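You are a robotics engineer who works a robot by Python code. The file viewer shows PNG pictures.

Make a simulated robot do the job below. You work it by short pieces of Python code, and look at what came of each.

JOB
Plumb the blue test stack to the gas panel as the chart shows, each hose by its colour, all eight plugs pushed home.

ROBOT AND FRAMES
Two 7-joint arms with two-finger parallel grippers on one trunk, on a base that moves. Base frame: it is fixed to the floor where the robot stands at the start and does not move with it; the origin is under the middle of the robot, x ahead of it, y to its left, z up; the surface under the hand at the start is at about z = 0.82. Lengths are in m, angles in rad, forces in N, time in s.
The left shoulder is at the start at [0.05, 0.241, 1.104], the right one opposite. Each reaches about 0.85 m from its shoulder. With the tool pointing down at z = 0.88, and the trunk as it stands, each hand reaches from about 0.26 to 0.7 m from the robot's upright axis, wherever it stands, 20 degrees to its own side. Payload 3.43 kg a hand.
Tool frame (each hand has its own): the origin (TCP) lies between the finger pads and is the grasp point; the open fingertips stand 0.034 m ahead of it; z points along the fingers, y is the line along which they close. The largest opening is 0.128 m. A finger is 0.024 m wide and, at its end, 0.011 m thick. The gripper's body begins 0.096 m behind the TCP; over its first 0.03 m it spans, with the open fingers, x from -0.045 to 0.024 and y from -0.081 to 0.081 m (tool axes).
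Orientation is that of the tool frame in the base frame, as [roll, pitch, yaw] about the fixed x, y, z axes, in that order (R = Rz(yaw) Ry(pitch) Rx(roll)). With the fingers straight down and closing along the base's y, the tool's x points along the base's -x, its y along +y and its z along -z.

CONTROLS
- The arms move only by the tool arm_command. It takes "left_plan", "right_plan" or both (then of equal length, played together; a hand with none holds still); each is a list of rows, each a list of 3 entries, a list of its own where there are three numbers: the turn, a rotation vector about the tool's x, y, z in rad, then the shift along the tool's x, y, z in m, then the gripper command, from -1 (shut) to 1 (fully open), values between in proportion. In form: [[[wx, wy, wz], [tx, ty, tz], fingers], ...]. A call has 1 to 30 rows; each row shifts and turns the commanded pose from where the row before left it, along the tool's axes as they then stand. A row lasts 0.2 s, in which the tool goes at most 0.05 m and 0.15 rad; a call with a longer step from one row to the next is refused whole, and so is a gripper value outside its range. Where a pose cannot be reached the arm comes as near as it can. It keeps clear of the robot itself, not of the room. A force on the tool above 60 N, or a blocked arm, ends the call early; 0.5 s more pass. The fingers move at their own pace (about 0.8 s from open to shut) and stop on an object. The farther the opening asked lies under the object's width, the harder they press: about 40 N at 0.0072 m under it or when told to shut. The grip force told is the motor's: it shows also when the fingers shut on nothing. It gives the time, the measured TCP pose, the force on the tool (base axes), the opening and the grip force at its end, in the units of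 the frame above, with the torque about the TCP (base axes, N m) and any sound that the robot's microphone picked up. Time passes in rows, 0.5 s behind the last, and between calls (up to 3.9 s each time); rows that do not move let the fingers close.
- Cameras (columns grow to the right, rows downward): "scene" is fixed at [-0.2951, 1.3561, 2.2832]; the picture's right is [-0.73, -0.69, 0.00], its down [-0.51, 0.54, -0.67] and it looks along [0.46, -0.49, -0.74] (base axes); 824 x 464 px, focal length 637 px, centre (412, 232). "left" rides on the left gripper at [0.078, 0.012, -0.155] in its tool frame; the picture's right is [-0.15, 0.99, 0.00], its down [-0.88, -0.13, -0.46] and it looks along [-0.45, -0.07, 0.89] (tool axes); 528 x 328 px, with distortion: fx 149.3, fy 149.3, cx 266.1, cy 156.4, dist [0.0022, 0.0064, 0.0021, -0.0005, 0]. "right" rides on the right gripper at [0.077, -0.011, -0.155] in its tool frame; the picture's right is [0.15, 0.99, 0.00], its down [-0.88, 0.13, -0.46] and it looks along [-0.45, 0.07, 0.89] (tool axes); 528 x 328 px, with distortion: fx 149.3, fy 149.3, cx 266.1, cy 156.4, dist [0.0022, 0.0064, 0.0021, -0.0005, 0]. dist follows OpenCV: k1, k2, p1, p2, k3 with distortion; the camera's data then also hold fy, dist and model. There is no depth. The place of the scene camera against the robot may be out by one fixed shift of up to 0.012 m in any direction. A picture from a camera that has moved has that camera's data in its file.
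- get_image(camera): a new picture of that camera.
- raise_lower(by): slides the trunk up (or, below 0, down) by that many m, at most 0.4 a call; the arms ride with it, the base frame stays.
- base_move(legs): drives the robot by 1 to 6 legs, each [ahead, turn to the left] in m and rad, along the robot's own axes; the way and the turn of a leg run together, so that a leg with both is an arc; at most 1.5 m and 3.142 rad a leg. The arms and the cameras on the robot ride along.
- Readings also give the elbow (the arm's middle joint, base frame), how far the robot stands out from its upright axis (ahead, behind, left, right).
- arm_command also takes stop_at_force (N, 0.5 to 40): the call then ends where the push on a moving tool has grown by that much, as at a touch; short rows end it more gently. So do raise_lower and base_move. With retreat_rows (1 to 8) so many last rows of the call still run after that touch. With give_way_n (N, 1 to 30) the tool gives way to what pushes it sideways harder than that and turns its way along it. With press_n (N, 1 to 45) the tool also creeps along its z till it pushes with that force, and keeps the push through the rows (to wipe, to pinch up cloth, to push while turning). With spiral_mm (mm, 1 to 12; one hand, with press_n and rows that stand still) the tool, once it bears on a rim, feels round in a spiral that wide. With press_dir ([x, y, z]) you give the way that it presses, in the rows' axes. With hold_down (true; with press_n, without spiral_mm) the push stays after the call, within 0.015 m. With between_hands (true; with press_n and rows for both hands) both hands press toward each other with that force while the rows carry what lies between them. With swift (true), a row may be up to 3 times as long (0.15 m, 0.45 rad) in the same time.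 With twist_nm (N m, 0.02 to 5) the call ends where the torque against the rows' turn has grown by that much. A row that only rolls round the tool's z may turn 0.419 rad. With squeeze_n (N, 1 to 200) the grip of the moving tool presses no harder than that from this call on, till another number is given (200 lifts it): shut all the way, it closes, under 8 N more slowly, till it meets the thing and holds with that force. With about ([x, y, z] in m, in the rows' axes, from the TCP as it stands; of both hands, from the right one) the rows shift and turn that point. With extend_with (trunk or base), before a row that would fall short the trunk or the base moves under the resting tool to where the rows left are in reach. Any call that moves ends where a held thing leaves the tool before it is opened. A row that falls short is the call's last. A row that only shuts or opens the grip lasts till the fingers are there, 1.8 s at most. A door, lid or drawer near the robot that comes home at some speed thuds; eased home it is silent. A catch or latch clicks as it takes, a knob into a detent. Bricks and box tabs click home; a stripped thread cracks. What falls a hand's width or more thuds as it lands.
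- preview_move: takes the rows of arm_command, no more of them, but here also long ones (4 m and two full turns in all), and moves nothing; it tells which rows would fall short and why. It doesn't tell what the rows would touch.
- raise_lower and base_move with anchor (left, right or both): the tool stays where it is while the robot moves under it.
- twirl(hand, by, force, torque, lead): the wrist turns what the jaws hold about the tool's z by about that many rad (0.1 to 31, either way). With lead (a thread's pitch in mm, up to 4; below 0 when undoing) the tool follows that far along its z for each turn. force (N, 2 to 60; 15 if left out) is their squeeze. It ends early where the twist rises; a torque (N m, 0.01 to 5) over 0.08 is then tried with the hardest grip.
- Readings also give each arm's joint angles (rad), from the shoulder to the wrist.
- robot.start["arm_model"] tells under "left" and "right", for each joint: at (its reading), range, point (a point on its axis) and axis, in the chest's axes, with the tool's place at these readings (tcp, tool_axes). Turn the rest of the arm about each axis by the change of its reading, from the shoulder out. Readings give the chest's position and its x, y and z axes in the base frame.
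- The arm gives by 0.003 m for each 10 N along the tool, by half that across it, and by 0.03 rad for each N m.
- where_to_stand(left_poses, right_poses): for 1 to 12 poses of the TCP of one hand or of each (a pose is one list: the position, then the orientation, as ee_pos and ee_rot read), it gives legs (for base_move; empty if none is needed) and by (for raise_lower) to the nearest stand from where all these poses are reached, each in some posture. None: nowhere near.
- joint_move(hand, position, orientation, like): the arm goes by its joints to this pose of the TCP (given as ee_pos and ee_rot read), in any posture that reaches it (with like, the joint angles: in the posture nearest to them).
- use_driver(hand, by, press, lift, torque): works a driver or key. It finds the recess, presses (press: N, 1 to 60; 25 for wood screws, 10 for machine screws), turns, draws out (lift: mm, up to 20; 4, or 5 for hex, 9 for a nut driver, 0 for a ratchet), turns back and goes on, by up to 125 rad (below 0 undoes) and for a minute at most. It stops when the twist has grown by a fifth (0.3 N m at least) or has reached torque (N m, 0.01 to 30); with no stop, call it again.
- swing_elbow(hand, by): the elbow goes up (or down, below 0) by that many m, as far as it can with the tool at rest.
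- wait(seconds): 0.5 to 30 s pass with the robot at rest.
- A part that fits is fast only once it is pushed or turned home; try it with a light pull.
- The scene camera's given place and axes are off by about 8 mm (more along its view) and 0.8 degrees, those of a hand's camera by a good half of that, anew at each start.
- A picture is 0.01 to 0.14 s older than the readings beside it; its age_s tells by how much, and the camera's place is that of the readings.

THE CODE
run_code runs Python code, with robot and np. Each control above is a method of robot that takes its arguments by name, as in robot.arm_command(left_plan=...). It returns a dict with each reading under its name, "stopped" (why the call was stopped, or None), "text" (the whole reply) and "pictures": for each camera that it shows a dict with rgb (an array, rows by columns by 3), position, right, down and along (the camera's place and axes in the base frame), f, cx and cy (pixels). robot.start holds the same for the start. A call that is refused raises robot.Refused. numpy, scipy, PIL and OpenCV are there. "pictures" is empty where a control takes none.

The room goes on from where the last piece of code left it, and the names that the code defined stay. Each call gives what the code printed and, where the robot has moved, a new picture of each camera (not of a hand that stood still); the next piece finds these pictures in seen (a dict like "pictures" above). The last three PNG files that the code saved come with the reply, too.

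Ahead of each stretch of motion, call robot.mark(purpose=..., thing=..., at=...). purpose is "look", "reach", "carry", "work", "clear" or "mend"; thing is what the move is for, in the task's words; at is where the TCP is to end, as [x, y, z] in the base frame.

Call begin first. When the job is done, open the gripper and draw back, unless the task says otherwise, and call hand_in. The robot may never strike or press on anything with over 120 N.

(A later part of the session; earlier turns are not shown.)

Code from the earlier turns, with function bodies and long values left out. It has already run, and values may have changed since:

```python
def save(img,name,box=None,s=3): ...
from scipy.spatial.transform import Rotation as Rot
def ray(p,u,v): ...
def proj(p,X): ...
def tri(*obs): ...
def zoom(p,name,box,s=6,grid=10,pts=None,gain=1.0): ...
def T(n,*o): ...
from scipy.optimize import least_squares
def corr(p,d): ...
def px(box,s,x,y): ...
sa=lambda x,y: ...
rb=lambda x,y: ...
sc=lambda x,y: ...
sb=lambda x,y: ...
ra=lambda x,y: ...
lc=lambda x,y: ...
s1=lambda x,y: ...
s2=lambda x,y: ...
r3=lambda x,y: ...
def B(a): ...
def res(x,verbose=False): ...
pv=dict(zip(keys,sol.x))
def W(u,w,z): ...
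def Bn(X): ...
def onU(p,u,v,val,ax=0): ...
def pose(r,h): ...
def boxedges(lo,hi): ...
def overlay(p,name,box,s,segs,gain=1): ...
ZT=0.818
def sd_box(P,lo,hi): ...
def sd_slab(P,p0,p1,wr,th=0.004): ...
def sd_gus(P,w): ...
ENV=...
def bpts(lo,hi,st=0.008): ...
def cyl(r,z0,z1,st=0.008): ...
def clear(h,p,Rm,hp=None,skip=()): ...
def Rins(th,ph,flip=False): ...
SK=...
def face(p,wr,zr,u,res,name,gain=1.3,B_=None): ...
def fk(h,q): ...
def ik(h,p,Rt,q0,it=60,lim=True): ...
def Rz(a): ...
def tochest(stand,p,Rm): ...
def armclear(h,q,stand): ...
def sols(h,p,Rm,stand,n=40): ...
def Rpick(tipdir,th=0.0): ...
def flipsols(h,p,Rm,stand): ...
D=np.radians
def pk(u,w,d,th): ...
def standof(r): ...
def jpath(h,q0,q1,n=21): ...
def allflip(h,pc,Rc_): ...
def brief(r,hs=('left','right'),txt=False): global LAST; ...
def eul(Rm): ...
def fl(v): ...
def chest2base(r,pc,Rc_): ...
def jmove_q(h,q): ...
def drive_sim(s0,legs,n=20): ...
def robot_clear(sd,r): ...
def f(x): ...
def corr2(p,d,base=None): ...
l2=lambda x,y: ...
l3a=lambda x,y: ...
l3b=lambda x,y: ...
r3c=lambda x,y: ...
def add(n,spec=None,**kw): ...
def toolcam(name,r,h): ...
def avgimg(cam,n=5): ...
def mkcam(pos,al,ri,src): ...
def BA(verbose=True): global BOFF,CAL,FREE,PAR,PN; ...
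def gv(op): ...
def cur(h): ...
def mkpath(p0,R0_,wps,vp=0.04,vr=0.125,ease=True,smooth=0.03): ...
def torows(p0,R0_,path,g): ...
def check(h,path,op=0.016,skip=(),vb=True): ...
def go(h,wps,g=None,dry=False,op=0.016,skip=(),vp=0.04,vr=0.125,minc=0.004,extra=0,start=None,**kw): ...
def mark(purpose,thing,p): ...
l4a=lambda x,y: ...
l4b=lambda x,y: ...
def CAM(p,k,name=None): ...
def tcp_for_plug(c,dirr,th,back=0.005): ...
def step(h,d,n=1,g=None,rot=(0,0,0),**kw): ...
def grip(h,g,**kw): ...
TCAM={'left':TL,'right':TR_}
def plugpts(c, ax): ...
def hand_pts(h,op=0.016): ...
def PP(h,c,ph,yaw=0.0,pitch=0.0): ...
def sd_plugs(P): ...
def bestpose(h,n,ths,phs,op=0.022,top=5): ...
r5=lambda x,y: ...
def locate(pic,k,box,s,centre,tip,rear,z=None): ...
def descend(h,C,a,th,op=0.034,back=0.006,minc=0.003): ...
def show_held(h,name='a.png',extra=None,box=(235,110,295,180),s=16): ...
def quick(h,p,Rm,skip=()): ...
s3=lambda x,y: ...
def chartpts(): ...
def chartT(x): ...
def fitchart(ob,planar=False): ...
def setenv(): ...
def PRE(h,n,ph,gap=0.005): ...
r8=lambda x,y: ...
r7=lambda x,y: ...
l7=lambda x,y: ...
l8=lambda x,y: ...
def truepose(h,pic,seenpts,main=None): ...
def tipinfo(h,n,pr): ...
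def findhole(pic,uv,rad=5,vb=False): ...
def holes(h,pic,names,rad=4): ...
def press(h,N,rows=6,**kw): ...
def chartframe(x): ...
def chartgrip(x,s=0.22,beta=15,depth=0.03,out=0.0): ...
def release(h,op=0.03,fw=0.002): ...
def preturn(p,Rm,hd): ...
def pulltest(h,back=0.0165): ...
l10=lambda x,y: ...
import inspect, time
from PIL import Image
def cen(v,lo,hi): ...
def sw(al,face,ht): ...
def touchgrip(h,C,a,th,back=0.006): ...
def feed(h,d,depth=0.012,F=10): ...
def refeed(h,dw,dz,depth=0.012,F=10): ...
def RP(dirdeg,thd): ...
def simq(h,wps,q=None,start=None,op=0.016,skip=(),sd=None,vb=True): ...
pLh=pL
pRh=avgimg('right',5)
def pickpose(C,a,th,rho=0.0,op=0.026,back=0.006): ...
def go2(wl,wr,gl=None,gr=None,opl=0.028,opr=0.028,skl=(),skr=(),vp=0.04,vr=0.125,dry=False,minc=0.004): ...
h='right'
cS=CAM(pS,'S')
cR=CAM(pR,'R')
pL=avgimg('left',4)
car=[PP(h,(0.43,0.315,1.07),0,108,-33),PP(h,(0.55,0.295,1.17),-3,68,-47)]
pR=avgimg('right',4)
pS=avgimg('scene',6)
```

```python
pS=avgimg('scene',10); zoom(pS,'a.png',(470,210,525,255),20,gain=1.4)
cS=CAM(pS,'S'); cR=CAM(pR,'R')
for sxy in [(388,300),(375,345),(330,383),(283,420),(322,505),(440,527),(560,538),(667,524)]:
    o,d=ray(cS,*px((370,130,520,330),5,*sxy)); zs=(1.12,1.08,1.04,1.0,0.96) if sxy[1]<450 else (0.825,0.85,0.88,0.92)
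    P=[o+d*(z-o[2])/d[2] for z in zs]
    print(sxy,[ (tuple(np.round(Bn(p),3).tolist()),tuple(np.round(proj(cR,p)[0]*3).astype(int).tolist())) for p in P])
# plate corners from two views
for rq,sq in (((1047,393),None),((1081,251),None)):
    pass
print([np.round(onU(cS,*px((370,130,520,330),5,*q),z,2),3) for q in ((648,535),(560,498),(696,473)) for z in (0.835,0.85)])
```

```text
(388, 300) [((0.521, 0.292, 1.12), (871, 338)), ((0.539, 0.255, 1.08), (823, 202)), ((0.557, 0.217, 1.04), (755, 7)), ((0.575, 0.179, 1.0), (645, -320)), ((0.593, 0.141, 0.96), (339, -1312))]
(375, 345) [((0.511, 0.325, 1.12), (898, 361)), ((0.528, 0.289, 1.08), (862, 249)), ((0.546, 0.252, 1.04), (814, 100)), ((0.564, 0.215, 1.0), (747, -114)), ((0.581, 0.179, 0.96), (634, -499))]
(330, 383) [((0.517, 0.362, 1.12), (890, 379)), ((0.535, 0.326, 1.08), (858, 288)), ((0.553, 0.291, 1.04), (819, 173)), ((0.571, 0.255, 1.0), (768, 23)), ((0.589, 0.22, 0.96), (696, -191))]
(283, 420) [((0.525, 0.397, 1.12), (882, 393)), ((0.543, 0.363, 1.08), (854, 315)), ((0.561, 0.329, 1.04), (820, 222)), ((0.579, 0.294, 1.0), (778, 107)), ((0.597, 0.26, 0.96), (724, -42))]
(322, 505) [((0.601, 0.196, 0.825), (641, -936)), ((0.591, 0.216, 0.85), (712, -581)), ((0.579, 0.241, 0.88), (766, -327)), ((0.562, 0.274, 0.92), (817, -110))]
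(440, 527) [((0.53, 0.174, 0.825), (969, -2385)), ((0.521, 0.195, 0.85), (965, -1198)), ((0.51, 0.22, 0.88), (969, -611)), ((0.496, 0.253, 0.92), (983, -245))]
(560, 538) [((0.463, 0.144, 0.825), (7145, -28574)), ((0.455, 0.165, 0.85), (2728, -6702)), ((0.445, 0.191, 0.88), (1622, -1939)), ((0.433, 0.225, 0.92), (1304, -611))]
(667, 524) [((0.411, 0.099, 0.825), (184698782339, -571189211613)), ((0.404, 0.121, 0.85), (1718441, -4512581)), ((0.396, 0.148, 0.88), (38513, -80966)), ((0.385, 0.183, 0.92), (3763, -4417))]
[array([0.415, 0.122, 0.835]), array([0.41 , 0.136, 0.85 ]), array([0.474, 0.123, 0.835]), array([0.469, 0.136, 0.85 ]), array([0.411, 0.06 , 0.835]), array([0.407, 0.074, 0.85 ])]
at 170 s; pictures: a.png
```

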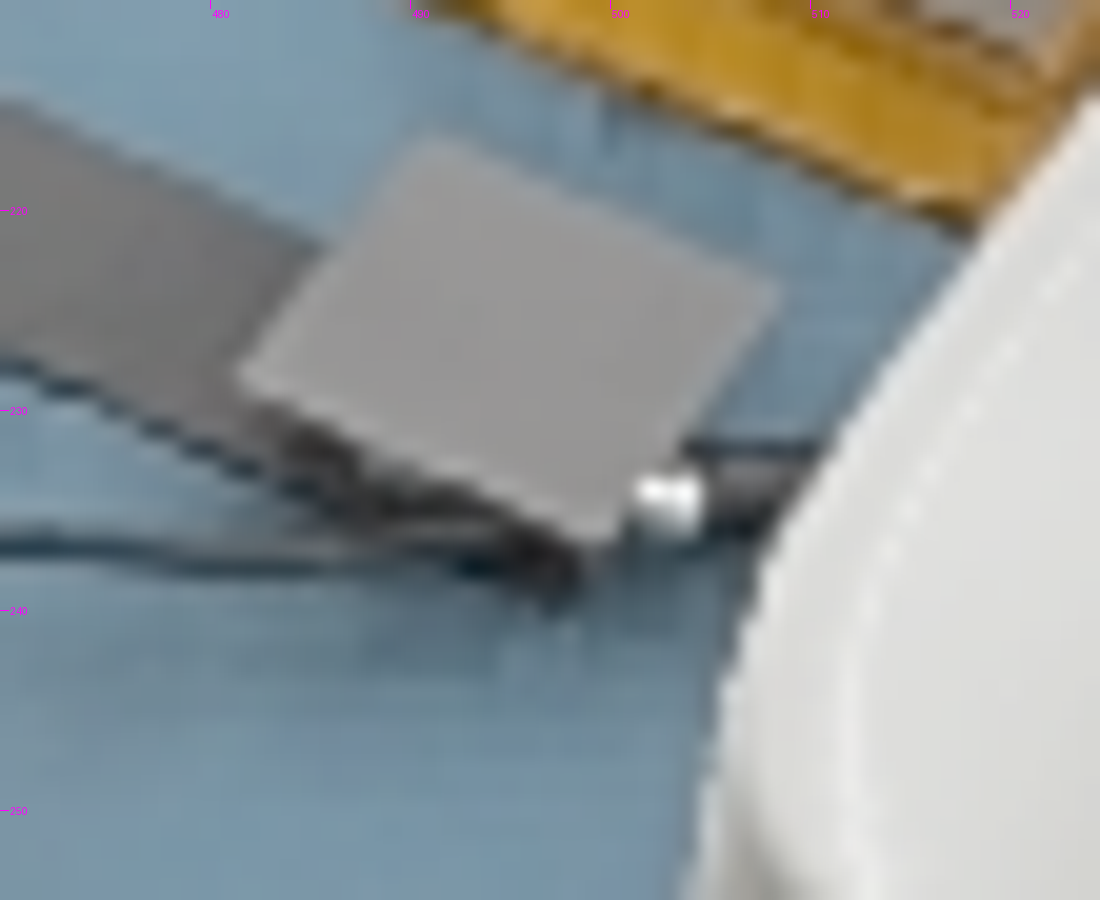

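```python
def camat(hh,p,Rm):
    t_=TCAM[hh]; c=dict(t_); M=B(pv['a'])@Rm
    c['position']=W(*p)+M@t_['position']
    for k in ('right','down','along'): c[k]=M@t_[k]
    return c
cOld=camat('right',np.array([0.4167,0.2456,0.9033]),PP(h,(0.405,0.25,0.875),2,163)[1])
bx=(470,210,525,255)
for sq,rq in (((597,553),(1047,393)),((237,373),(1081,251)),((783,288),(1191,387)),((433,130),(1266,236))):
    X,e=tri((cS,*px(bx,20,*sq)),(cOld,*px((0,0),3,*rq))); print(np.round(Bn(X),4),e)
print('stand corner',np.round(onU(cOld,*px((0,0),3,1046,357),ZT,2),4),np.round(onU(cS,*px(bx,20,560,612),ZT,2),4))
print('ferrule',np.round(onU(cS,*px(bx,20,668,505),ZT+.008,2),4),'body',np.round(onU(cS,*px(bx,20,770,490),ZT+.008,2),4))
```

```text
[0.4087 0.1344 0.8486] [0.0016, 0.0016]
[0.4711 0.1339 0.8516] [0.0, 0.0]
[0.4069 0.0744 0.8521] [0.0004, 0.0004]
[0.4678 0.0722 0.8517] [0.0001, 0.0001]
stand corner [0.4108 0.1242 0.8189] [0.4171 0.1244 0.8189]
ferrule [0.4101 0.1027 0.8269] body [0.3979 0.0917 0.8269]
at 170 s; pictures: none, as the robot has not moved
```

```python
from scipy.spatial.distance import cdist
import copy
def skew(v): 
    M=np.zeros(v.shape[:-1]+(3,3)); M[...,0,1]=-v[...,2];M[...,0,2]=v[...,1];M[...,1,0]=v[...,2];M[...,1,2]=-v[...,0];M[...,2,0]=-v[...,1];M[...,2,1]=v[...,0]; return M
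def rv2m(v):
    a=np.linalg.norm(v,axis=-1)[...,None,None]+1e-12; K=skew(v)/a; return np.eye(3)+np.sin(a)*K+(1-np.cos(a))*K@K
class Rod:
    # body 0 = plug A (from its tip to its ferrule), bodies 1..n = hose, body n+1 = plug B (ferrule to tip); body x axis runs along the chain
    def __init__(s,L=0.523,n=24,turn=-np.pi,bend=0.10,EI=0.004,GJ=0.004,rho=0.035,mp=0.012):
        s.n=n; s.l=np.r_[0.055,np.full(n,L/n),0.055]; sj=np.arange(n+1)*L/n
        w=np.clip((bend/2-np.abs(sj-L/2))/(L/n)+0.5,0,1); s.rest=rv2m(np.outer(w/w.sum()*turn,[0,0,1.]))
        s.k=np.array([GJ,EI,EI])/(L/n)
        b=[0,0,0,0,0];f=[0.0,0.018,0.031,0.044,0.05];r=[.003,.008,.008,.008,.005];m=[0,mp/2,0,mp/2,0]
        for i in range(1,n+1):
            for x in (.125,.375,.625,.875): b.append(i);f.append(x*L/n);r.append(.0033);m.append(rho*L/n/4)
        b+=[n+1]*5; f+=[0.005,0.011,0.024,0.037,0.055]; r+=[.005,.008,.008,.008,.003]; m+=[0,mp/2,0,mp/2,0]
        s.b,s.f,s.r,s.m=map(np.array,(b,f,r,m)); s.tA=s.tB=None; s.nd=3+3*(n+2)
        s.mask=(np.arange(n+2)[None,:]<=s.b[:,None])
    def lay(s,tip,RA):
        s.p0=np.array(tip,float); R=[RA]
        for Q in s.rest: R.append(R[-1]@Q)
        s.R=np.array(R); s.fk(); return s
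    def fk(s):
        s.P=s.p0+np.vstack([np.zeros(3),np.cumsum(s.R[:,:,0]*s.l[:,None],0)]); s.X=s.P[s.b]+s.R[s.b,:,0]*s.f[:,None]
    def jac(s):
        J=-skew(s.X[:,None,:]-s.P[None,:-1,:])*s.mask[:,:,None,None]
        return np.concatenate([np.tile(np.eye(3),(len(s.X),1,1)),J.transpose(0,2,1,3).reshape(len(s.X),3,-1)],2)
    def apply(s,d):
        s.p0=s.p0+d[:3]; Q=rv2m(d[3:].reshape(-1,3)); A=np.eye(3); R=s.R.copy()
        for i in range(len(R)): A=A@Q[i]; R[i]=A@R[i]
        s.R=R; s.fk()
def sdall(P,env):
    e=1e-4; Q=np.vstack([P,P+[e,0,0],P+[0,e,0],P+[0,0,e]]); out=[]
    for f in env:
        d0=f(P)
        if d0.min()>0.012: continue
        d=f(Q).reshape(4,-1); g=(d[1:]-d[0]).T/e; out.append((d[0],g/(np.linalg.norm(g,axis=1)[:,None]+1e-9)))
    return out
def simstep(rods,env,mu=0.7,iters=12,kc=400.,muh=0.5):
    off=np.r_[0,np.cumsum([r.nd for r in rods])]; X0=[r.X.copy() for r in rods]; info={}
    for it in range(iters):
        H=np.zeros((off[-1],)*2); g=np.zeros(off[-1]); Js=[r.jac() for r in rods]; Fenv=np.zeros(3)
        for r,J,o,x0 in zip(rods,Js,off,X0):
            sl=slice(o,o+r.nd); Wt=np.tile(np.eye(3)*0.02,(len(r.X),1,1)); F=np.zeros_like(r.X); F[:,2]=r.m*9.81; F+=0.02*(r.X-x0)
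            for d,nv in sdall(r.X,env):
                pen=r.r-d; a=pen>0
                if not a.any(): continue
                N=kc*pen[a]; n_=nv[a]; nn=n_[:,:,None]*n_[:,None,:]; T_=np.eye(3)-nn; dt=np.einsum('ijk,ik->ij',T_,(r.X-x0)[a]); w=mu*np.minimum(N,2)/np.sqrt((dt**2).sum(1)+1e-8)
                Wt[a]+=kc*nn+w[:,None,None]*T_; F[a]+=-N[:,None]*n_+w[:,None]*dt
            Jf=J.reshape(-1,r.nd); H[sl,sl]+=Jf.T@(Wt@J).reshape(-1,r.nd); g[sl]+=Jf.T@F.ravel()
            E=Rot.from_matrix(r.rest.transpose(0,2,1)@r.R[:-1].transpose(0,2,1)@r.R[1:]).as_rotvec()
            for j in range(r.n+1):
                i=o+6+3*j; Rj=r.R[j+1]; H[i:i+3,i:i+3]+=Rj@np.diag(r.k*1.3)@Rj.T; g[i:i+3]+=Rj@(r.k*E[j])
            for tg,ip,ib,nm in ((r.tA,0,0,'A'),(r.tB,-1,-1,'B')):
                if tg is None: continue
                e=r.X[ip]-tg[0]; H[sl,sl]+=3000*J[ip].T@J[ip]; g[sl]+=3000*J[ip].T@e; r.__dict__['F'+nm]=3000*e
                er=Rot.from_matrix(r.R[ib]@tg[1].T).as_rotvec(); Jr=np.zeros((3,r.nd))
                for j in range(1 if ib==0 else r.n+2): Jr[:,3+3*j:6+3*j]=np.eye(3)
                H[sl,sl]+=8*Jr.T@Jr; g[sl]+=8*Jr.T@er
        for a in range(len(rods)):
            for b in range(a,len(rods)):
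                A,Bq=rods[a],rods[b]; dm=cdist(A.X,Bq.X); pen=A.r[:,None]+Bq.r[None,:]+0.001-dm
                if a==b: pen=np.triu(pen,8)
                for i,j in zip(*np.nonzero(pen>0)):
                    n_=(A.X[i]-Bq.X[j])/dm[i,j]; Jd=np.zeros((3,off[-1])); Jd[:,off[a]:off[a+1]]+=Js[a][i]; Jd[:,off[b]:off[b+1]]-=Js[b][j]
                    N=kc*pen[i,j]; T_=np.eye(3)-np.outer(n_,n_); dt=T_@((A.X[i]-X0[a][i])-(Bq.X[j]-X0[b][j])); w=muh*N/np.sqrt(dt@dt+1e-8)
                    H+=Jd.T@(kc*np.outer(n_,n_)+w*T_)@Jd; g+=Jd.T@(-N*n_+w*dt)
        d=-np.linalg.solve(H+1e-6*np.eye(len(g)),g)
        mx=max(np.linalg.norm(J@d[o:o+r.nd],axis=1).max() for r,J,o in zip(rods,Js,off))
        sc=min(1,0.002/(mx+1e-9))
        for r,o in zip(rods,off): r.apply(d[o:o+r.nd]*sc)
        if mx<5e-5: break
def plugframe(ph=0,yaw=0,pitch=0):  # x = toward the tip, z = the plug's 'up'
    return Rz(D(yaw))@Rot.from_euler('y',D(pitch)).as_matrix()@Rot.from_euler('x',-D(ph)).as_matrix()
FL=np.diag([-1.,-1,1])
def runpath(rods,rod,end,wps,env,ds=0.004,da=0.035,log=None,**kw):
    tg=getattr(rod,'t'+end); 
    if tg is None: tg=(rod.X[0].copy(),rod.R[0].copy()) if end=='A' else (rod.X[-1].copy(),rod.R[-1].copy())
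    R0_=tg[1]@FL if end=='A' else tg[1]; c0=tg[0]-R0_[:,0]*0.031
    for c,Rm in mkpath(c0,R0_,[(np.array(w[0]),plugframe(*w[1:])) for w in wps],ds,da,ease=False):
        setattr(rod,'t'+end,(c+Rm[:,0]*0.031,Rm@FL if end=='A' else Rm)); simstep(rods,env,**kw)
        if log is not None: log.append([r.X.copy() for r in rods]+[getattr(rod,'F'+end).copy()])
STANDS=[lambda P:sd_box(P,(0.415,0.08,0.8),(0.465,0.124,0.85)),lambda P:sd_box(P,(0.575,0.03,0.8),(0.665,0.14,0.85))]
PLATES=[((0.408,0.073,0.849),(0.471,0.135,0.852)),((0.565,0.02,0.849),(0.675,0.146,0.852))]
SENV=[lambda P:P[:,2]-ZT,ENV['chart'],ENV['foot'],ENV['gusR'],ENV['gusL'],ENV['house']]+STANDS+[(lambda b:(lambda P:sd_box(P,*b)))(b) for b in PLATES]
HIST=[[((0.623,0.2468,0.839),4,157,0),((0.565,0.2468,0.849),4,157,0),((0.47,0.243,0.855),4,163,0),((0.405,0.25,0.875),2,163,0)],[((0.355,0.315,0.895),0,150,-3),((0.365,0.335,0.96),0,132,-12)],[((0.43,0.315,1.07),0,108,-33),((0.55,0.295,1.17),-3,68,-47)]]
def trial(EI,mp,mu,GJr=1.0):
    K=Rod(EI=EI,GJ=EI*GJr,mp=mp); Rm=plugframe(0,160.3); K.lay(np.array([0.6348,0.2468,ZT+.008])+Rm[:,0]*0.031,Rm@FL)
    for i in range(3): simstep([K],SENV,mu)
    out=[]
    for w in HIST:
        runpath([K],K,'A',w,SENV,mu=mu,ds=0.006,da=0.05); out.append((np.round(K.X[-3],3).tolist(),int(np.degrees(np.arctan2(K.R[-1][1,0],K.R[-1][0,0]))%360),np.round(K.X[len(K.X)//2],3).tolist()))
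    return K,out
t0=time.time(); K,o=trial(0.003,0.012,0.7); print(o,time.time()-t0)
print('seen: k1 (0.446,0.168) 170 | (0.407,0.126) 205, apex (0.60,0.28) | (0.396,0.09) 222, apex (0.60,0.27,0.93)')
```

```text
[([0.408, 0.172, 0.827], 175, [0.67, 0.204, 0.827]), ([0.349, 0.153, 0.827], 199, [0.595, 0.263, 0.84]), ([0.328, 0.15, 0.834], 194, [0.587, 0.181, 0.924])] 3.416027784347534
seen: k1 (0.446,0.168) 170 | (0.407,0.126) 205, apex (0.60,0.28) | (0.396,0.09) 222, apex (0.60,0.27,0.93)
at 170 s; pictures: none, as the robot has not moved
```

```python
t0=time.time()
for EI,mp,mu,gj in [(0.0015,0.012,0.7,1),(0.001,0.012,0.7,1),(0.0006,0.012,0.7,1),(0.001,0.006,0.7,1),(0.001,0.012,1.0,1),(0.001,0.012,0.5,1),(0.001,0.012,0.7,0.6),(0.0015,0.02,0.7,1)]:
    K,o=trial(EI,mp,mu,gj); print(EI,mp,mu,gj,o)
print(time.time()-t0)
```

```text
0.0015 0.012 0.7 1 [([0.439, 0.16, 0.827], 180, [0.675, 0.251, 0.826]), ([0.418, 0.14, 0.827], 218, [0.598, 0.335, 0.84]), ([0.413, 0.132, 0.83], 225, [0.629, 0.267, 0.925])]
0.001 0.012 0.7 1 [([0.591, 0.184, 0.827], 149, [0.67, 0.306, 0.825]), ([0.574, 0.148, 0.827], 238, [0.573, 0.401, 0.835]), ([0.555, 0.141, 0.828], 302, [0.537, 0.367, 0.932])]
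0.0006 0.012 0.7 1 [([0.611, 0.19, 0.827], 131, [0.676, 0.285, 0.823]), ([0.588, 0.152, 0.827], 199, [0.587, 0.37, 0.835]), ([0.578, 0.161, 0.827], 258, [0.598, 0.382, 0.95])]
0.001 0.006 0.7 1 [([0.441, 0.143, 0.827], 184, [0.675, 0.244, 0.823]), ([0.419, 0.132, 0.827], 208, [0.598, 0.324, 0.836]), ([0.414, 0.132, 0.829], 229, [0.62, 0.281, 0.921])]
0.001 0.012 1.0 1 [([0.607, 0.186, 0.827], 146, [0.67, 0.305, 0.825]), ([0.598, 0.154, 0.827], 212, [0.589, 0.379, 0.84]), ([0.562, 0.159, 0.828], 288, [0.576, 0.38, 0.948])]
0.001 0.012 0.5 1 [([0.443, 0.158, 0.827], 179, [0.675, 0.253, 0.823]), ([0.418, 0.134, 0.827], 217, [0.597, 0.331, 0.837]), ([0.414, 0.132, 0.828], 229, [0.62, 0.28, 0.921])]
0.001 0.012 0.7 0.6 [([0.59, 0.182, 0.827], 153, [0.668, 0.312, 0.824]), ([0.574, 0.148, 0.827], 238, [0.571, 0.401, 0.833]), ([0.556, 0.142, 0.828], 300, [0.536, 0.369, 0.934])]
0.0015 0.02 0.7 1 [([0.587, 0.186, 0.827], 148, [0.671, 0.307, 0.826]), ([0.583, 0.157, 0.827], 230, [0.575, 0.401, 0.838]), ([0.556, 0.153, 0.83], 300, [0.55, 0.375, 0.945])]
34.31496739387512
at 170 s; pictures: none, as the robot has not moved
```

```python
YEL=np.array([(0.73,0.357,0.869),(0.69,0.357,0.869),(0.62,0.36,0.86),(0.57,0.36,0.865),(0.545,0.36,0.90),(0.555,0.36,0.94),(0.59,0.38,0.955),(0.62,0.43,0.935),(0.62,0.52,0.89),(0.65,0.595,0.872),(0.70,0.606,0.87)])
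def sd_poly(Pl,r=0.0035):
    A=Pl[:-1];Dd=Pl[1:]-A
    def f(P):
        q=P[:,None,:]-A[None]; t_=np.clip((q*Dd).sum(2)/(Dd**2).sum(1),0,1); return np.linalg.norm(q-t_[:,:,None]*Dd,axis=2).min(1)-r
    return f
ENV2=SENV+[sd_poly(YEL),sd_poly(np.array([(0.73,0.438,0.945),(0.68,0.436,0.945),(0.62,0.42,0.943)]))]
from PIL import ImageDraw
def topview(logs,name,every=6,rng_=(0.28,0.80,0.0,0.55),s=1500,side=True):
    u0,u1,w0,w1=rng_; Wd,Hh=int((w1-w0)*s),int((u1-u0)*s); im=Image.new('RGB',(Wd*len(logs),Hh),'white'); d=ImageDraw.Draw(im)
    for k,log in enumerate(logs):
        f=lambda p:(k*Wd+(w1-p[1])*s,(u1-p[0])*s)
        def bx_(lo,hi,c): a,b=f(hi),f(lo); d.rectangle([max(a[0],k*Wd),a[1],b[0],b[1]],outline=c)
        for lo,hi in PLATES: bx_(lo,hi,'gray')
        bx_((0.446,0.322),(0.637,0.745),'orange'); bx_((0.735,0.226),(0.9,0.78),'green'); d.line([f((0.313,w1)),f((0.313,w0))],fill='blue'); d.line([f((0.446,0.407)),f((0.622,0.407))],fill='orange')
        d.line([f(p) for p in YEL if p[1]<w1],fill=(200,200,0),width=3)
        idx=list(range(0,len(log),every))+[len(log)-1]
        for i in idx:
            c=int(200*(1-i/len(log))); X=log[i][-2]; d.line([f(p) for p in X],fill=(c,c,255 if i<len(log)-1 else 0),width=4 if i==len(log)-1 else 1)
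    im.save(name)
K0s=[trial(EI,0.012,0.7)[0] for EI in (0.0016,0.0021)]
print([(np.round(K.X[-3],3),np.round(K.X[len(K.X)//2],3)) for K in K0s])
END=[((0.682,0.345,0.965),-42,8,-10),((0.686,0.385,0.915),-52,0,0),((0.691,0.438,0.869),-52,0,0),((0.717,0.438,0.869),-52,0,0)]
cands={'a':[((0.67,0.29,1.14),-10,25,-38),((0.69,0.32,1.05),-25,8,-25)]+END,'b':[((0.68,0.33,1.26),-5,20,-45),((0.70,0.34,1.15),-15,0,-35),((0.69,0.33,1.05),-25,0,-22)]+END}
def evalc(K0,wps,env=ENV2,**kw):
    K=copy.deepcopy(K0); log=[]; runpath([K],K,'A',wps,env,log=log,ds=0.005,**kw)
    dp=min(min(sd_box(l[0],*b).min() for b in PLATES) for l in log)
    print('k1',np.round(K.X[-3],3),int(np.degrees(np.arctan2(K.R[-1][1,0],K.R[-1][0,0]))%360),'apex',np.round(K.X[len(K.X)//2],3),'plate dist',round(dp,3)); return K,log
t0=time.time(); logs=[evalc(K0,cands[c])[1] for c in cands for K0 in K0s]; print(time.time()-t0)
topview(logs,'a.png',s=800)
```

```text
[(array([0.406, 0.129, 0.83 ]), array([0.632, 0.251, 0.926])), (array([0.37 , 0.133, 0.832]), array([0.616, 0.217, 0.924]))]
k1 [0.4   0.137 0.827] 212 apex [0.654 0.237 0.822] plate dist 0.014
k1 [0.364 0.149 0.827] 209 apex [0.625 0.23  0.822] plate dist 0.016
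k1 [0.433 0.186 0.827] 231 apex [0.642 0.319 0.829] plate dist 0.006
k1 [0.444 0.262 0.827] 218 apex [0.679 0.372 0.822] plate dist 0.016
14.834873914718628
at 170 s; pictures: a.png
```

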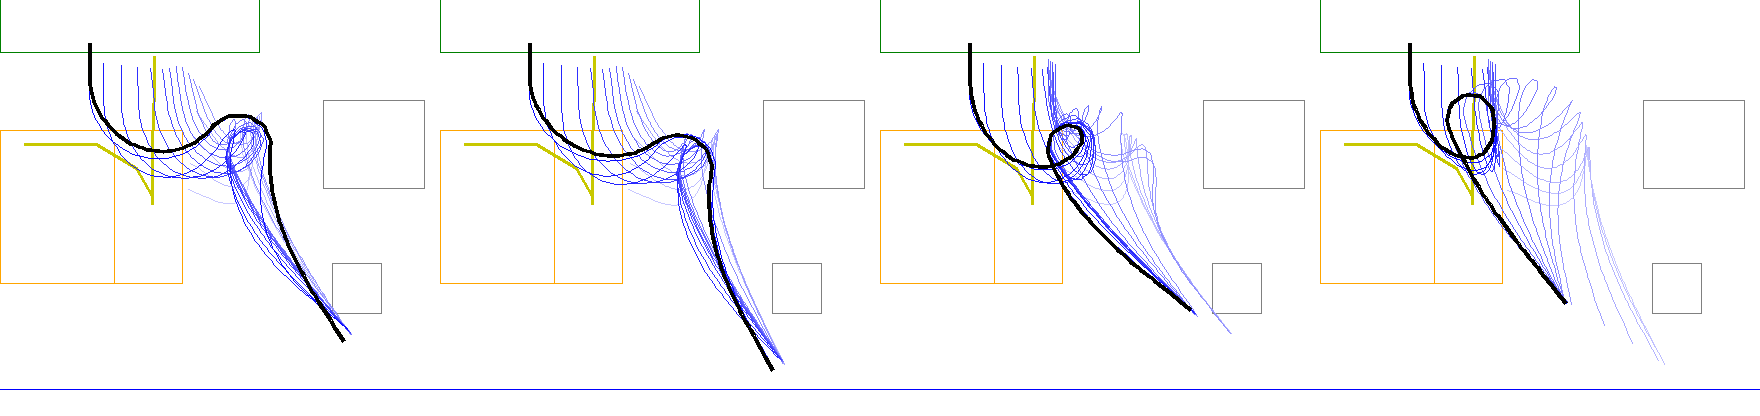

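```python
from scipy.interpolate import splprep,splev,CubicSpline
cA=CAM(pRh,'R'); cB=CAM(pLh,'L')
def pl(box,s,L): return np.array([px(box,s,*q) for q in L])
bA=(185,55,285,140); bB=(25,30,285,150)
yA=pl(bA,11,[(105,382),(250,290),(400,208),(500,170),(590,162),(690,195),(750,270),(778,400),(772,510),(740,580),(690,603),(620,607),(560,595),(528,550),(516,480),(490,478),(430,505),(368,540)])
yB1=pl(bB,5,[(1046,372),(1025,300),(980,250),(900,212),(800,182),(720,180),(620,195),(520,210),(440,213),(380,196),(300,150),(232,85)]); yB2=pl(bB,5,[(652,325),(620,260),(590,185),(570,118)])
rA=pl(bA,11,[(338,714),(450,668),(540,612),(600,588),(680,584),(730,612),(765,670),(745,712),(690,720),(630,697),(590,650),(575,615),(640,600),(700,625),(620,680),(510,718)])
rB=pl(bB,5,[(597,415),(540,330),(470,245),(400,185),(300,125),(200,85),(90,62),(100,90),(200,160),(330,212),(450,240),(540,238),(605,205),(640,140),(665,95),(720,82),(820,105),(950,172),(1060,280),(1140,410),(1175,525)])
def fitcurve(ctrl,obs,L,a,b):
    def curve(x):
        C=np.vstack([a,x.reshape(-1,3),b]); t_=np.r_[0,np.cumsum(np.linalg.norm(np.diff(C,axis=0),axis=1))]
        return CubicSpline(t_,C,bc_type=((1,[-1,0,0]),(1,[1,0,0])))(np.linspace(0,t_[-1],200))
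    def f(x):
        C=curve(x); Cw=C@B(pv['a']).T; r=[]
        for c,o in obs:
            q=proj(c,Cw); A=q[:-1];Dd=q[1:]-A; v=o[:,None]-A[None]; t_=np.clip((v*Dd).sum(2)/((Dd**2).sum(1)+1e-9),0,1); r+=list(np.linalg.norm(v-t_[...,None]*Dd,axis=2).min(1))
        d=np.diff(C,axis=0); ln=np.linalg.norm(d,axis=1); k=np.diff(d/ln[:,None],axis=0)
        return np.r_[r,(ln.sum()-L)*300,(x-np.ravel(ctrl))*40,k.ravel()*6]
    s=least_squares(f,np.ravel(ctrl),x_scale=0.01,max_nfev=60); C=curve(s.x); print('rms',np.sqrt(np.mean(s.fun[:sum(len(o) for c,o in obs)]**2)),np.linalg.norm(np.diff(C,axis=0),axis=1).sum()); print(np.round(C[::18],3).tolist()); return C
rear=lambda n:SK[n]-[0.037,0,0]
Yc=fitcurve(YEL[2:10],[(cA,yA),(cB,yB1),(cB,yB2)],0.52,rear('VENT'),rear('SR'))
Rc_=fitcurve([(0.64,0.425,0.94),(0.595,0.39,0.935),(0.57,0.36,0.96),(0.58,0.39,0.99),(0.615,0.46,0.98),(0.625,0.52,0.955),(0.605,0.59,0.94),(0.62,0.665,0.94)],[(cA,rA),(cB,rB)],0.52,rear('H2'),rear('H2IN'))
zoom(pRh,'r.png',bA,11,gain=1.5,pts=list(proj(cA,Yc[::5]@B(pv['a']).T))+list(proj(cA,Rc_[::5]@B(pv['a']).T))); zoom(pLh,'l.png',bB,5,gain=1.5,pts=list(proj(cB,Yc[::5]@B(pv['a']).T))+list(proj(cB,Rc_[::5]@B(pv['a']).T)))
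```

```text
rms 1.504959465534092 0.5217133949624942
[[0.693, 0.357, 0.869], [0.648, 0.368, 0.87], [0.603, 0.377, 0.863], [0.561, 0.375, 0.882], [0.553, 0.381, 0.926], [0.576, 0.401, 0.96], [0.617, 0.42, 0.959], [0.633, 0.454, 0.939], [0.633, 0.498, 0.913], [0.637, 0.545, 0.893], [0.657, 0.585, 0.88], [0.696, 0.606, 0.871]]
rms 1.463709548688698 0.5199108595989196
[[0.693, 0.438, 0.945], [0.648, 0.436, 0.951], [0.611, 0.409, 0.951], [0.586, 0.404, 0.981], [0.605, 0.441, 0.991], [0.632, 0.477, 0.967], [0.633, 0.514, 0.944], [0.614, 0.556, 0.941], [0.607, 0.601, 0.941], [0.624, 0.644, 0.937], [0.655, 0.682, 0.941], [0.696, 0.701, 0.946]]
at 170 s; pictures: r.png, l.png
```

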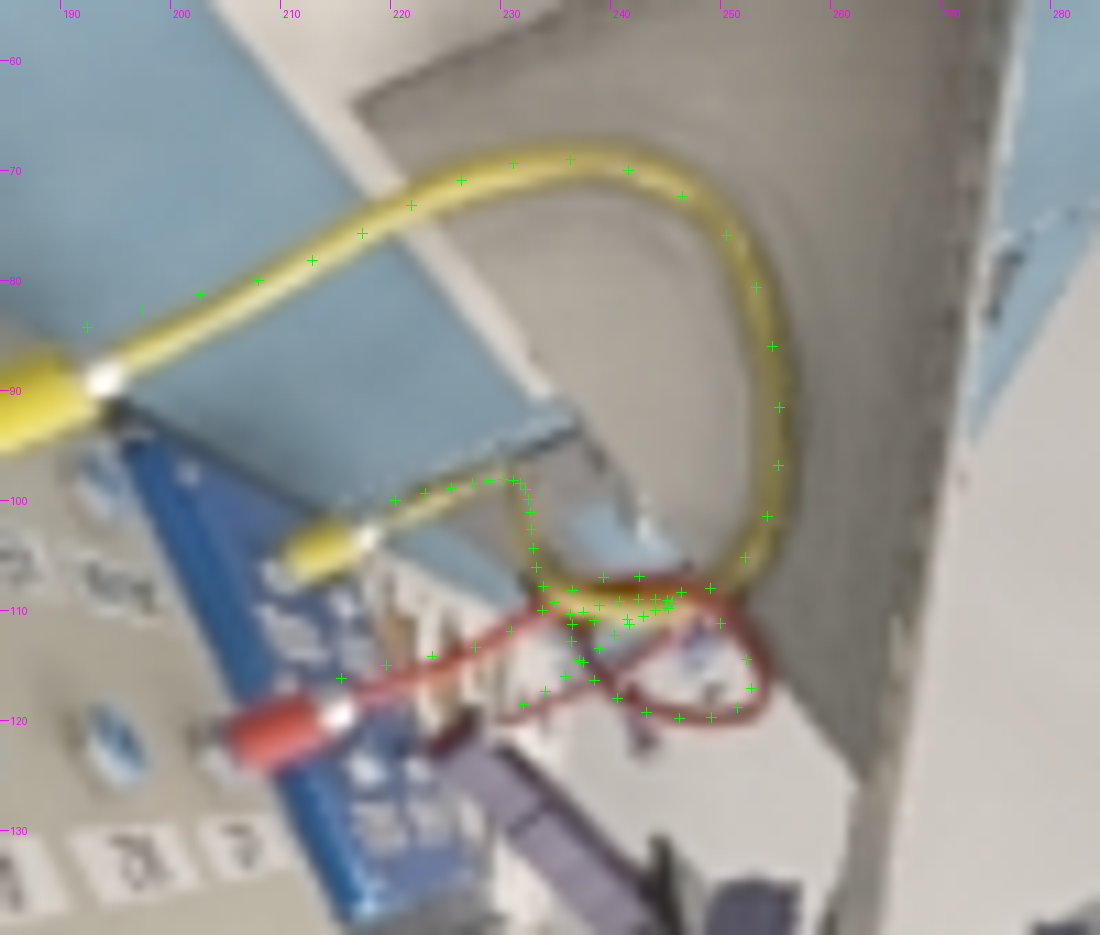

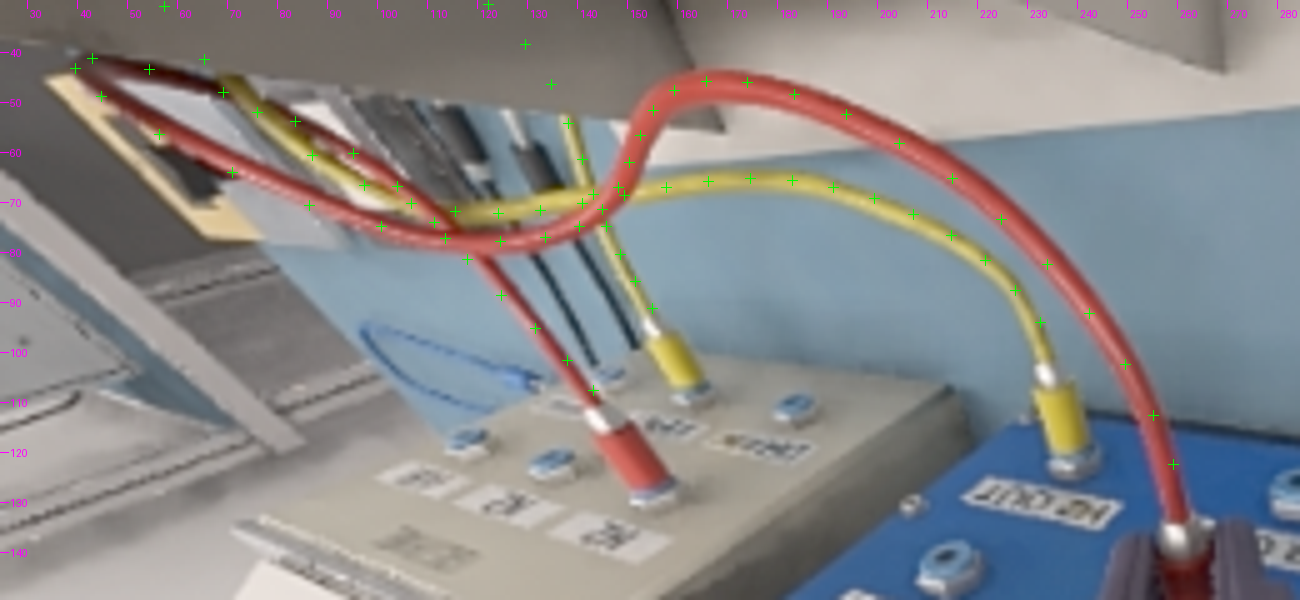

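```python
STANDS[0]=lambda P:sd_box(P,(0.418,0.08,0.8),(0.465,0.122,0.85)); SENV[6]=STANDS[0]
K0s=[trial(EI,0.012,mu,gj)[0] for EI,mu,gj in ((0.0017,0.7,1),(0.0019,0.7,0.7),(0.0022,0.9,0.7))]
for K in K0s: print(np.round(K.X[-3],3),np.round(K.X[-10],3),np.round(K.X[len(K.X)//2],3))
zoom(pS,'a.png',(405,160,525,260),9,gain=1.3,pts=[q for K in K0s for q in proj(cS,K.X[::3]@B(pv['a']).T)])
st=robot.start['pictures']['scene']; zoom(st,'b.png',(470,210,525,255),20,gain=1.4)
```

```text
[0.399 0.13  0.83 ] [0.437 0.156 0.845] [0.63  0.243 0.926]
[0.387 0.13  0.831] [0.426 0.155 0.846] [0.622 0.236 0.924]
[0.406 0.136 0.832] [0.445 0.16  0.848] [0.64  0.237 0.932]
at 170 s; pictures: a.png, b.png
```

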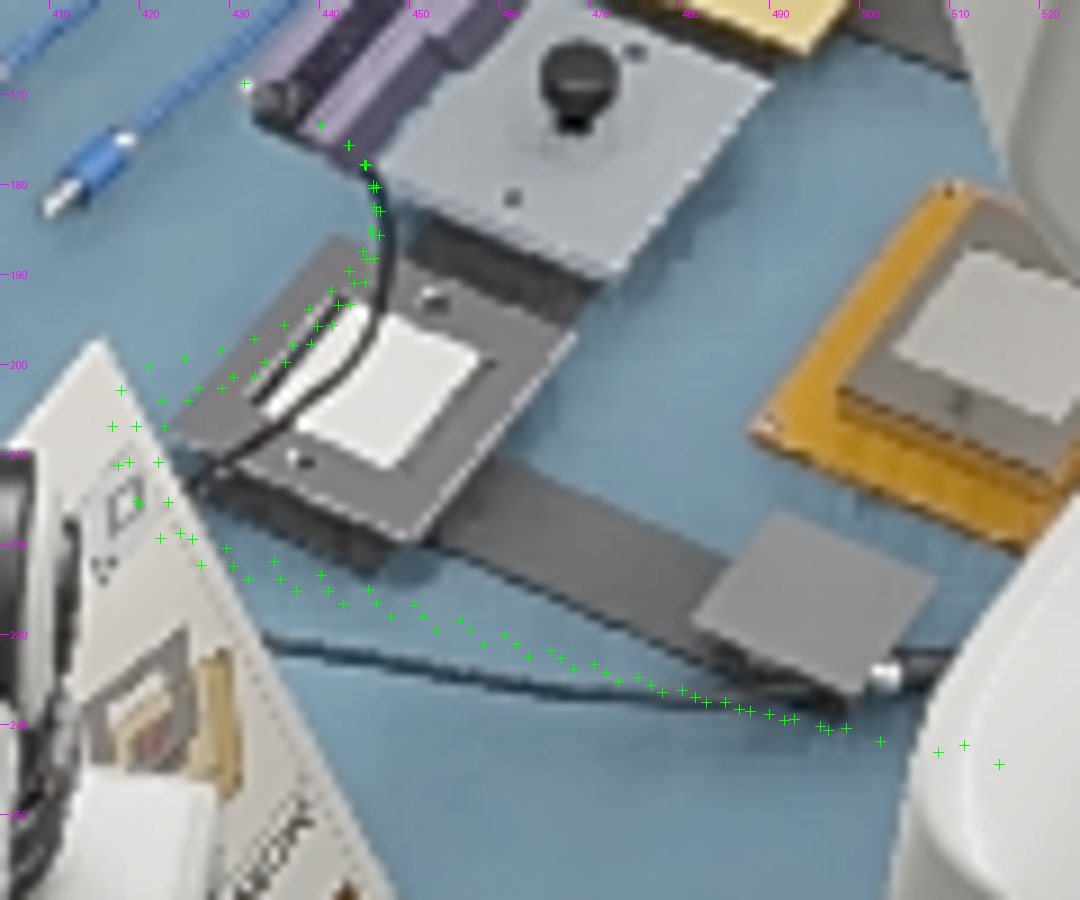

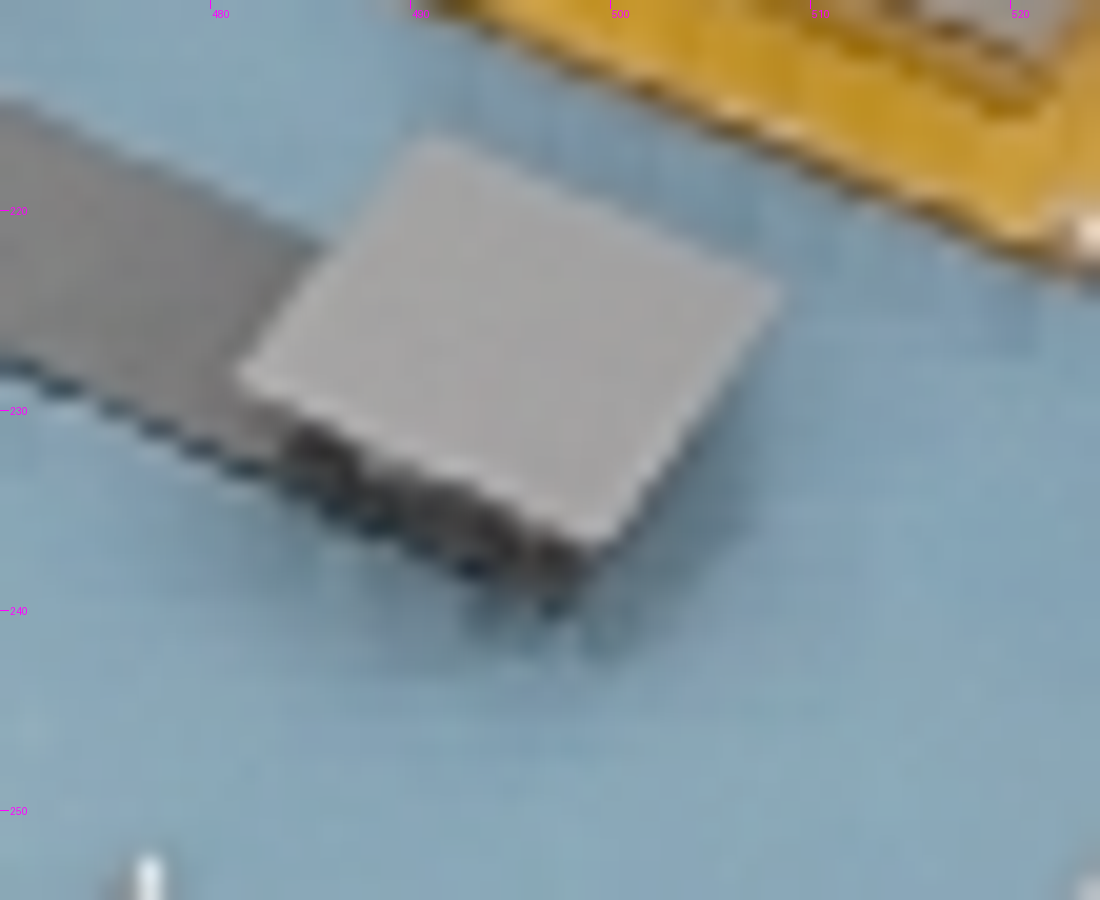

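```python
obsK=pl((405,160,525,260),9,[(372,175),(388,250),(378,330),(330,392),(260,440),(195,485),(265,640),(450,675),(620,697),(780,703),(885,675),(940,665)])
def curverr(K,c=None,o=None):
    q=proj(c or cS,K.X@B(pv['a']).T); o=obsK if o is None else o; A=q[:-1];Dd=q[1:]-A; v=o[:,None]-A[None]; t_=np.clip((v*Dd).sum(2)/((Dd**2).sum(1)+1e-9),0,1); return np.linalg.norm(v-t_[...,None]*Dd,axis=2).min(1)
STANDS[0]=lambda P:sd_box(P,(0.422,0.08,0.8),(0.465,0.118,0.85)); SENV[6]=STANDS[0]
def trial2(EI,gj,mu,tw,rho=0.035,mp=0.012,turn=-180):
    K=Rod(EI=EI,GJ=EI*gj,mp=mp,rho=rho,turn=D(turn)); Rm=plugframe(0,160.3); K.lay(np.array([0.6348,0.2468,ZT+.008])+Rm[:,0]*0.031,Rm@FL)
    for i in range(3): simstep([K],SENV,mu)
    K.rest[:8]=K.rest[:8]@rv2m(np.array([D(tw)/8,0,0]))
    out=[]
    for w in HIST:
        runpath([K],K,'A',w,SENV,mu=mu,ds=0.007,da=0.06); out.append((np.round(K.X[-3],3).tolist(),int(np.degrees(np.arctan2(K.R[-1][1,0],K.R[-1][0,0]))%360)))
    e=curverr(K); print(EI,gj,mu,tw,rho,turn,out,'rms',round(float(np.sqrt((e**2).mean())),2)); return K
t0=time.time()
V=[trial2(*a) for a in [(0.0017,1,0.7,40),(0.0017,1,0.7,-40),(0.0017,0.4,0.7,0),(0.0017,1,0.5,0,0.07),(0.0022,1,0.7,0,0.07),(0.0019,1,0.7,0,0.035,0.012,-120),(0.0025,1,0.9,0,0.035,0.012,-120),(0.0025,1,0.9,0,0.035,0.012,-60)]]
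print(time.time()-t0)
```

```text
0.0017 1 0.7 40 0.035 -180 [([0.456, 0.143, 0.827], 192), ([0.444, 0.134, 0.827], 217), ([0.436, 0.135, 0.831], 227)] rms 6.83
0.0017 1 0.7 -40 0.035 -180 [([0.422, 0.182, 0.827], 170), ([0.378, 0.164, 0.827], 198), ([0.365, 0.157, 0.83], 197)] rms 7.11
0.0017 0.4 0.7 0 0.035 -180 [([0.435, 0.16, 0.827], 181), ([0.411, 0.14, 0.827], 213), ([0.405, 0.127, 0.83], 222)] rms 3.66
0.0017 1 0.5 0 0.07 -180 [([0.434, 0.142, 0.827], 185), ([0.4, 0.113, 0.827], 214), ([0.393, 0.096, 0.829], 228)] rms 1.31
0.0022 1 0.7 0 0.07 -180 [([0.435, 0.145, 0.827], 184), ([0.403, 0.117, 0.827], 215), ([0.4, 0.103, 0.83], 226)] rms 1.68
0.0019 1 0.7 0 0.035 -120 [([0.702, -0.071, 0.827], 274), ([0.714, -0.036, 0.827], 276), ([0.715, -0.023, 0.827], 285)] rms 44.48
0.0025 1 0.9 0 0.035 -120 [([0.702, -0.071, 0.827], 274), ([0.712, -0.038, 0.827], 276), ([0.713, -0.028, 0.827], 283)] rms 44.84
0.0025 1 0.9 0 0.035 -60 [([0.874, -0.045, 0.827], 318), ([0.8, 0.012, 0.827], 315), ([0.795, 0.016, 0.827], 316)] rms 43.75
25.180859804153442
at 170 s; pictures: none, as the robot has not moved
```

```python
VV=[(V[3],0.5),(V[4],0.7)]
for K,_ in VV: print(np.round(K.X[[-3,-6,-10,-14,-18]],3).tolist())
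ENV2=SENV+[sd_poly(np.vstack([SK['VENT'],Yc[::12]])),sd_poly(np.vstack([SK['H2'],Rc_[::12]]))]
cands={'a':[((0.67,0.29,1.14),-10,25,-38),((0.69,0.32,1.05),-25,8,-25)]+END,
'c':[((0.66,0.29,1.12),-5,35,-40),((0.72,0.36,1.13),0,10,-38),((0.73,0.47,1.14),0,10,-35),((0.695,0.38,1.06),-20,0,-22)]+END,
'd':[((0.66,0.25,1.12),-5,35,-40),((0.79,0.24,1.13),0,10,-35),((0.82,0.27,1.17),0,0,-35),((0.70,0.30,1.07),-20,0,-22)]+END}
t0=time.time(); logs=[evalc(K0,cands[c],ENV2,mu=m_)[1] for c in cands for K0,m_ in VV]; print(time.time()-t0)
topview(logs,'a.png',s=560)
```

```text
[[0.393, 0.096, 0.829], [0.411, 0.116, 0.834], [0.425, 0.132, 0.839], [0.439, 0.148, 0.844], [0.454, 0.163, 0.85]]
[[0.4, 0.103, 0.83], [0.417, 0.122, 0.837], [0.432, 0.137, 0.843], [0.447, 0.152, 0.849], [0.461, 0.167, 0.856]]
k1 [0.391 0.114 0.827] 216 apex [0.638 0.234 0.822] plate dist 0.009
k1 [0.394 0.119 0.827] 215 apex [0.642 0.236 0.822] plate dist 0.007
k1 [0.469 0.23  0.827] 225 apex [0.689 0.359 0.822] plate dist 0.009
k1 [0.468 0.239 0.828] 230 apex [0.684 0.344 0.875] plate dist 0.007
k1 [0.448 0.185 0.827] 191 apex [0.712 0.247 0.822] plate dist 0.003
k1 [0.46  0.182 0.827] 194 apex [0.716 0.268 0.822] plate dist 0.003
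26.082958459854126
at 170 s; pictures: a.png
```

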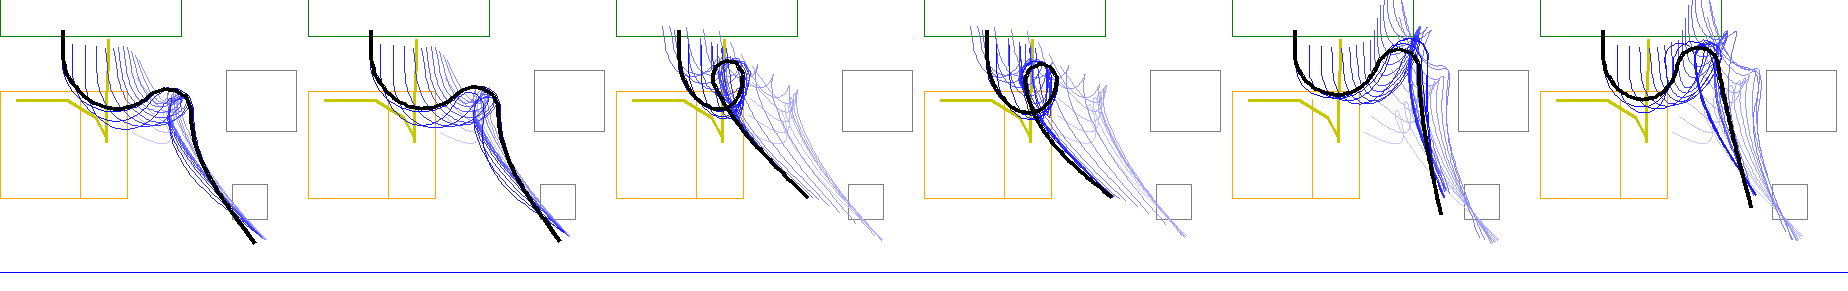

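```python
def rodfrom(C,nA,nB,EI=0.002,n=20):
    ln=np.r_[0,np.cumsum(np.linalg.norm(np.diff(C,axis=0),axis=1))]; Q=np.array([np.interp(np.linspace(0,ln[-1],n+1),ln,C[:,k]) for k in range(3)]).T
    d=np.diff(Q,axis=0); l=np.linalg.norm(d,axis=1); r=Rod(L=l.sum(),n=n,EI=EI,GJ=EI,rho=1e-6,mp=1e-6); T_=np.vstack([[-1,0,0],d/l[:,None],[1,0,0]]); R=[FL.copy()]
    for t_ in T_[1:]:
        x=R[-1][:,0]; v=np.cross(x,t_); s_=np.linalg.norm(v); R.append(rv2m(v/(s_+1e-12)*np.arctan2(s_,x@t_))@R[-1])
    r.R=np.array(R); r.rest=r.R[:-1].transpose(0,2,1)@r.R[1:]; r.p0=Q[0]+[0.055,0,0]; r.fk(); r.tA=(r.X[0].copy(),r.R[0].copy()); r.tB=(r.X[-1].copy(),r.R[-1].copy()); return r
Yr=rodfrom(Yc,'VENT','SR'); Rr=rodfrom(Rc_,'H2','H2IN')
def linkno(A,Bq):
    a=(A[1:]+A[:-1])/2; da=np.diff(A,axis=0); b=(Bq[1:]+Bq[:-1])/2; db=np.diff(Bq,axis=0); r=a[:,None]-b[None]
    return float((np.einsum('ijk,ijk->ij',r,np.cross(da[:,None],db[None]))/np.linalg.norm(r,axis=2)**3).sum()/4/np.pi)
print(cdist(Yr.X,Rr.X).min(),linkno(Yc,Rc_))
SENVh=SENV[:5]+[lambda P:sd_box(P,(0.765,0.226,0.8),(0.93,0.78,1.036))]+SENV[6:]
SENV[5]=SENVh[5]=(lambda P:sd_box(P,(0.752,0.226,0.8),(0.93,0.78,1.036)))
ENV2=SENV+ENV2[-2:]
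def second(K,mu,ccw=True,hi=1.2):
    K=copy.deepcopy(K); rods=[copy.deepcopy(Yr),copy.deepcopy(Rr),K]; c=K.X[-3].copy(); a=np.degrees(np.arctan2(K.R[-1][1,0],K.R[-1][0,0]))%360
    K.tB=(K.X[-1].copy(),K.R[-1].copy()); roll=np.degrees(np.arctan2(K.R[-1][1+1,1],K.R[-1][2,2]))
    # the hand grips the plug as it lies: re-zero the plug's roll
    Rn=plugframe(0,a); K.rest[-1]=K.rest[-1]@K.R[-1].T@Rn; K.R[-1]=Rn; K.fk(); K.tB=(K.X[-1].copy(),Rn.copy())
    wps=[(c+[0,0,0.1],0,a+10,-10),((0.55,0.22,1.08),0,280,-30),((0.70,0.27,hi),0,330,-42),((0.76,0.40,hi+0.02),0,360,-42),((0.75,0.55,hi-0.04),5,370,-33),((0.70,0.70,1.05),20,366,-18),((0.68,0.77,0.95),42,360,-5),((0.68,0.745,0.90),50,360,0),((0.695,0.701,0.8705),50,360,0),((0.722,0.701,0.8705),50,360,0)]
    log=[]; 
    for w in wps:
        runpath(rods,K,'B',[w],SENV,mu=mu,ds=0.006,da=0.06,log=log,iters=8); print(np.round(w[0],2),'F',np.round(log[-1][-1],2),'max',round(max(np.linalg.norm(l[-1]) for l in log[-8:]),2))
    return rods,log
t0=time.time(); Kc,logc=evalc(V[4],cands['c'],ENV2,mu=0.7); rodsC,log2=second(Kc,0.7); print(time.time()-t0)
def view3(Xs,name,rng_=(0.42,0.78,0.15,0.82),s=1300):
    u0,u1,w0,w1=rng_; n=len(Xs); Wd=int((w1-w0)*s); H1=int((u1-u0)*s); H2=int(0.3*s); im=Image.new('RGB',(Wd*n,H1+H2),'white'); d=ImageDraw.Draw(im)
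    for k,L in enumerate(Xs):
        cols=[(200,190,0),(220,0,0),(0,0,0),(0,60,255)]
        for view in (0,1):
            f=(lambda p:(k*Wd+(w1-p[1])*s,(u1-p[0])*s)) if view==0 else (lambda p:(k*Wd+(w1-p[1])*s,H1+(1.1-p[2])*s))
            segs=[((a[2] if view==0 else -a[0]),a,b,c) for X,c in zip(L,cols) for a,b in zip(X[:-1],X[1:])]
            if view==0:
                for wv in (0.322,0.407,0.66,0.745): d.line([f((0.446,wv)),f((0.622,wv))],fill='orange')
                d.line([f((0.597,0.322)),f((0.597,0.745))],fill='orange')
            for _,a,b,c in sorted(segs,key=lambda x:x[0]): d.line([f(a),f(b)],fill=c,width=max(3,int(0.006*s)))
    im.save(name)
view3([log2[0][:-1],log2[-1][:-1]],'a.png',s=1000); topview([log2],'b.png',rng_=(0.28,0.85,0.0,0.85),s=900,every=8)
```

```text
0.008703173322266802 -0.24690551491651838
k1 [0.468 0.239 0.828] 230 apex [0.684 0.344 0.875] plate dist 0.007
[0.47 0.24 0.93] F [ 0.12  0.03 -0.32] max 32.86
[0.55 0.22 1.08] F [ -8.59   0.74 -14.1 ] max 16.53
[0.7  0.27 1.2 ] F [-0.11  0.05 -0.5 ] max 0.52
[0.76 0.4  1.22] F [-0.44 -0.1  -0.46] max 0.64
[0.75 0.55 1.16] F [-0.1  -0.22 -0.38] max 0.44
[0.7  0.7  1.05] F [-0.18 -0.93 -0.34] max 1.08
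[0.68 0.77 0.95] F [ 0.13 -0.88 -0.15] max 1.76
[0.68 0.74 0.9 ] F [ 0.25 -0.11 -0.08] max 0.34
[0.7  0.7  0.87] F [ 0.07  0.04 -0.19] max 0.36
[0.72 0.7  0.87] F [-1.35 -0.11 -0.16] max 1.37
19.961552619934082
at 170 s; pictures: a.png, b.png
```

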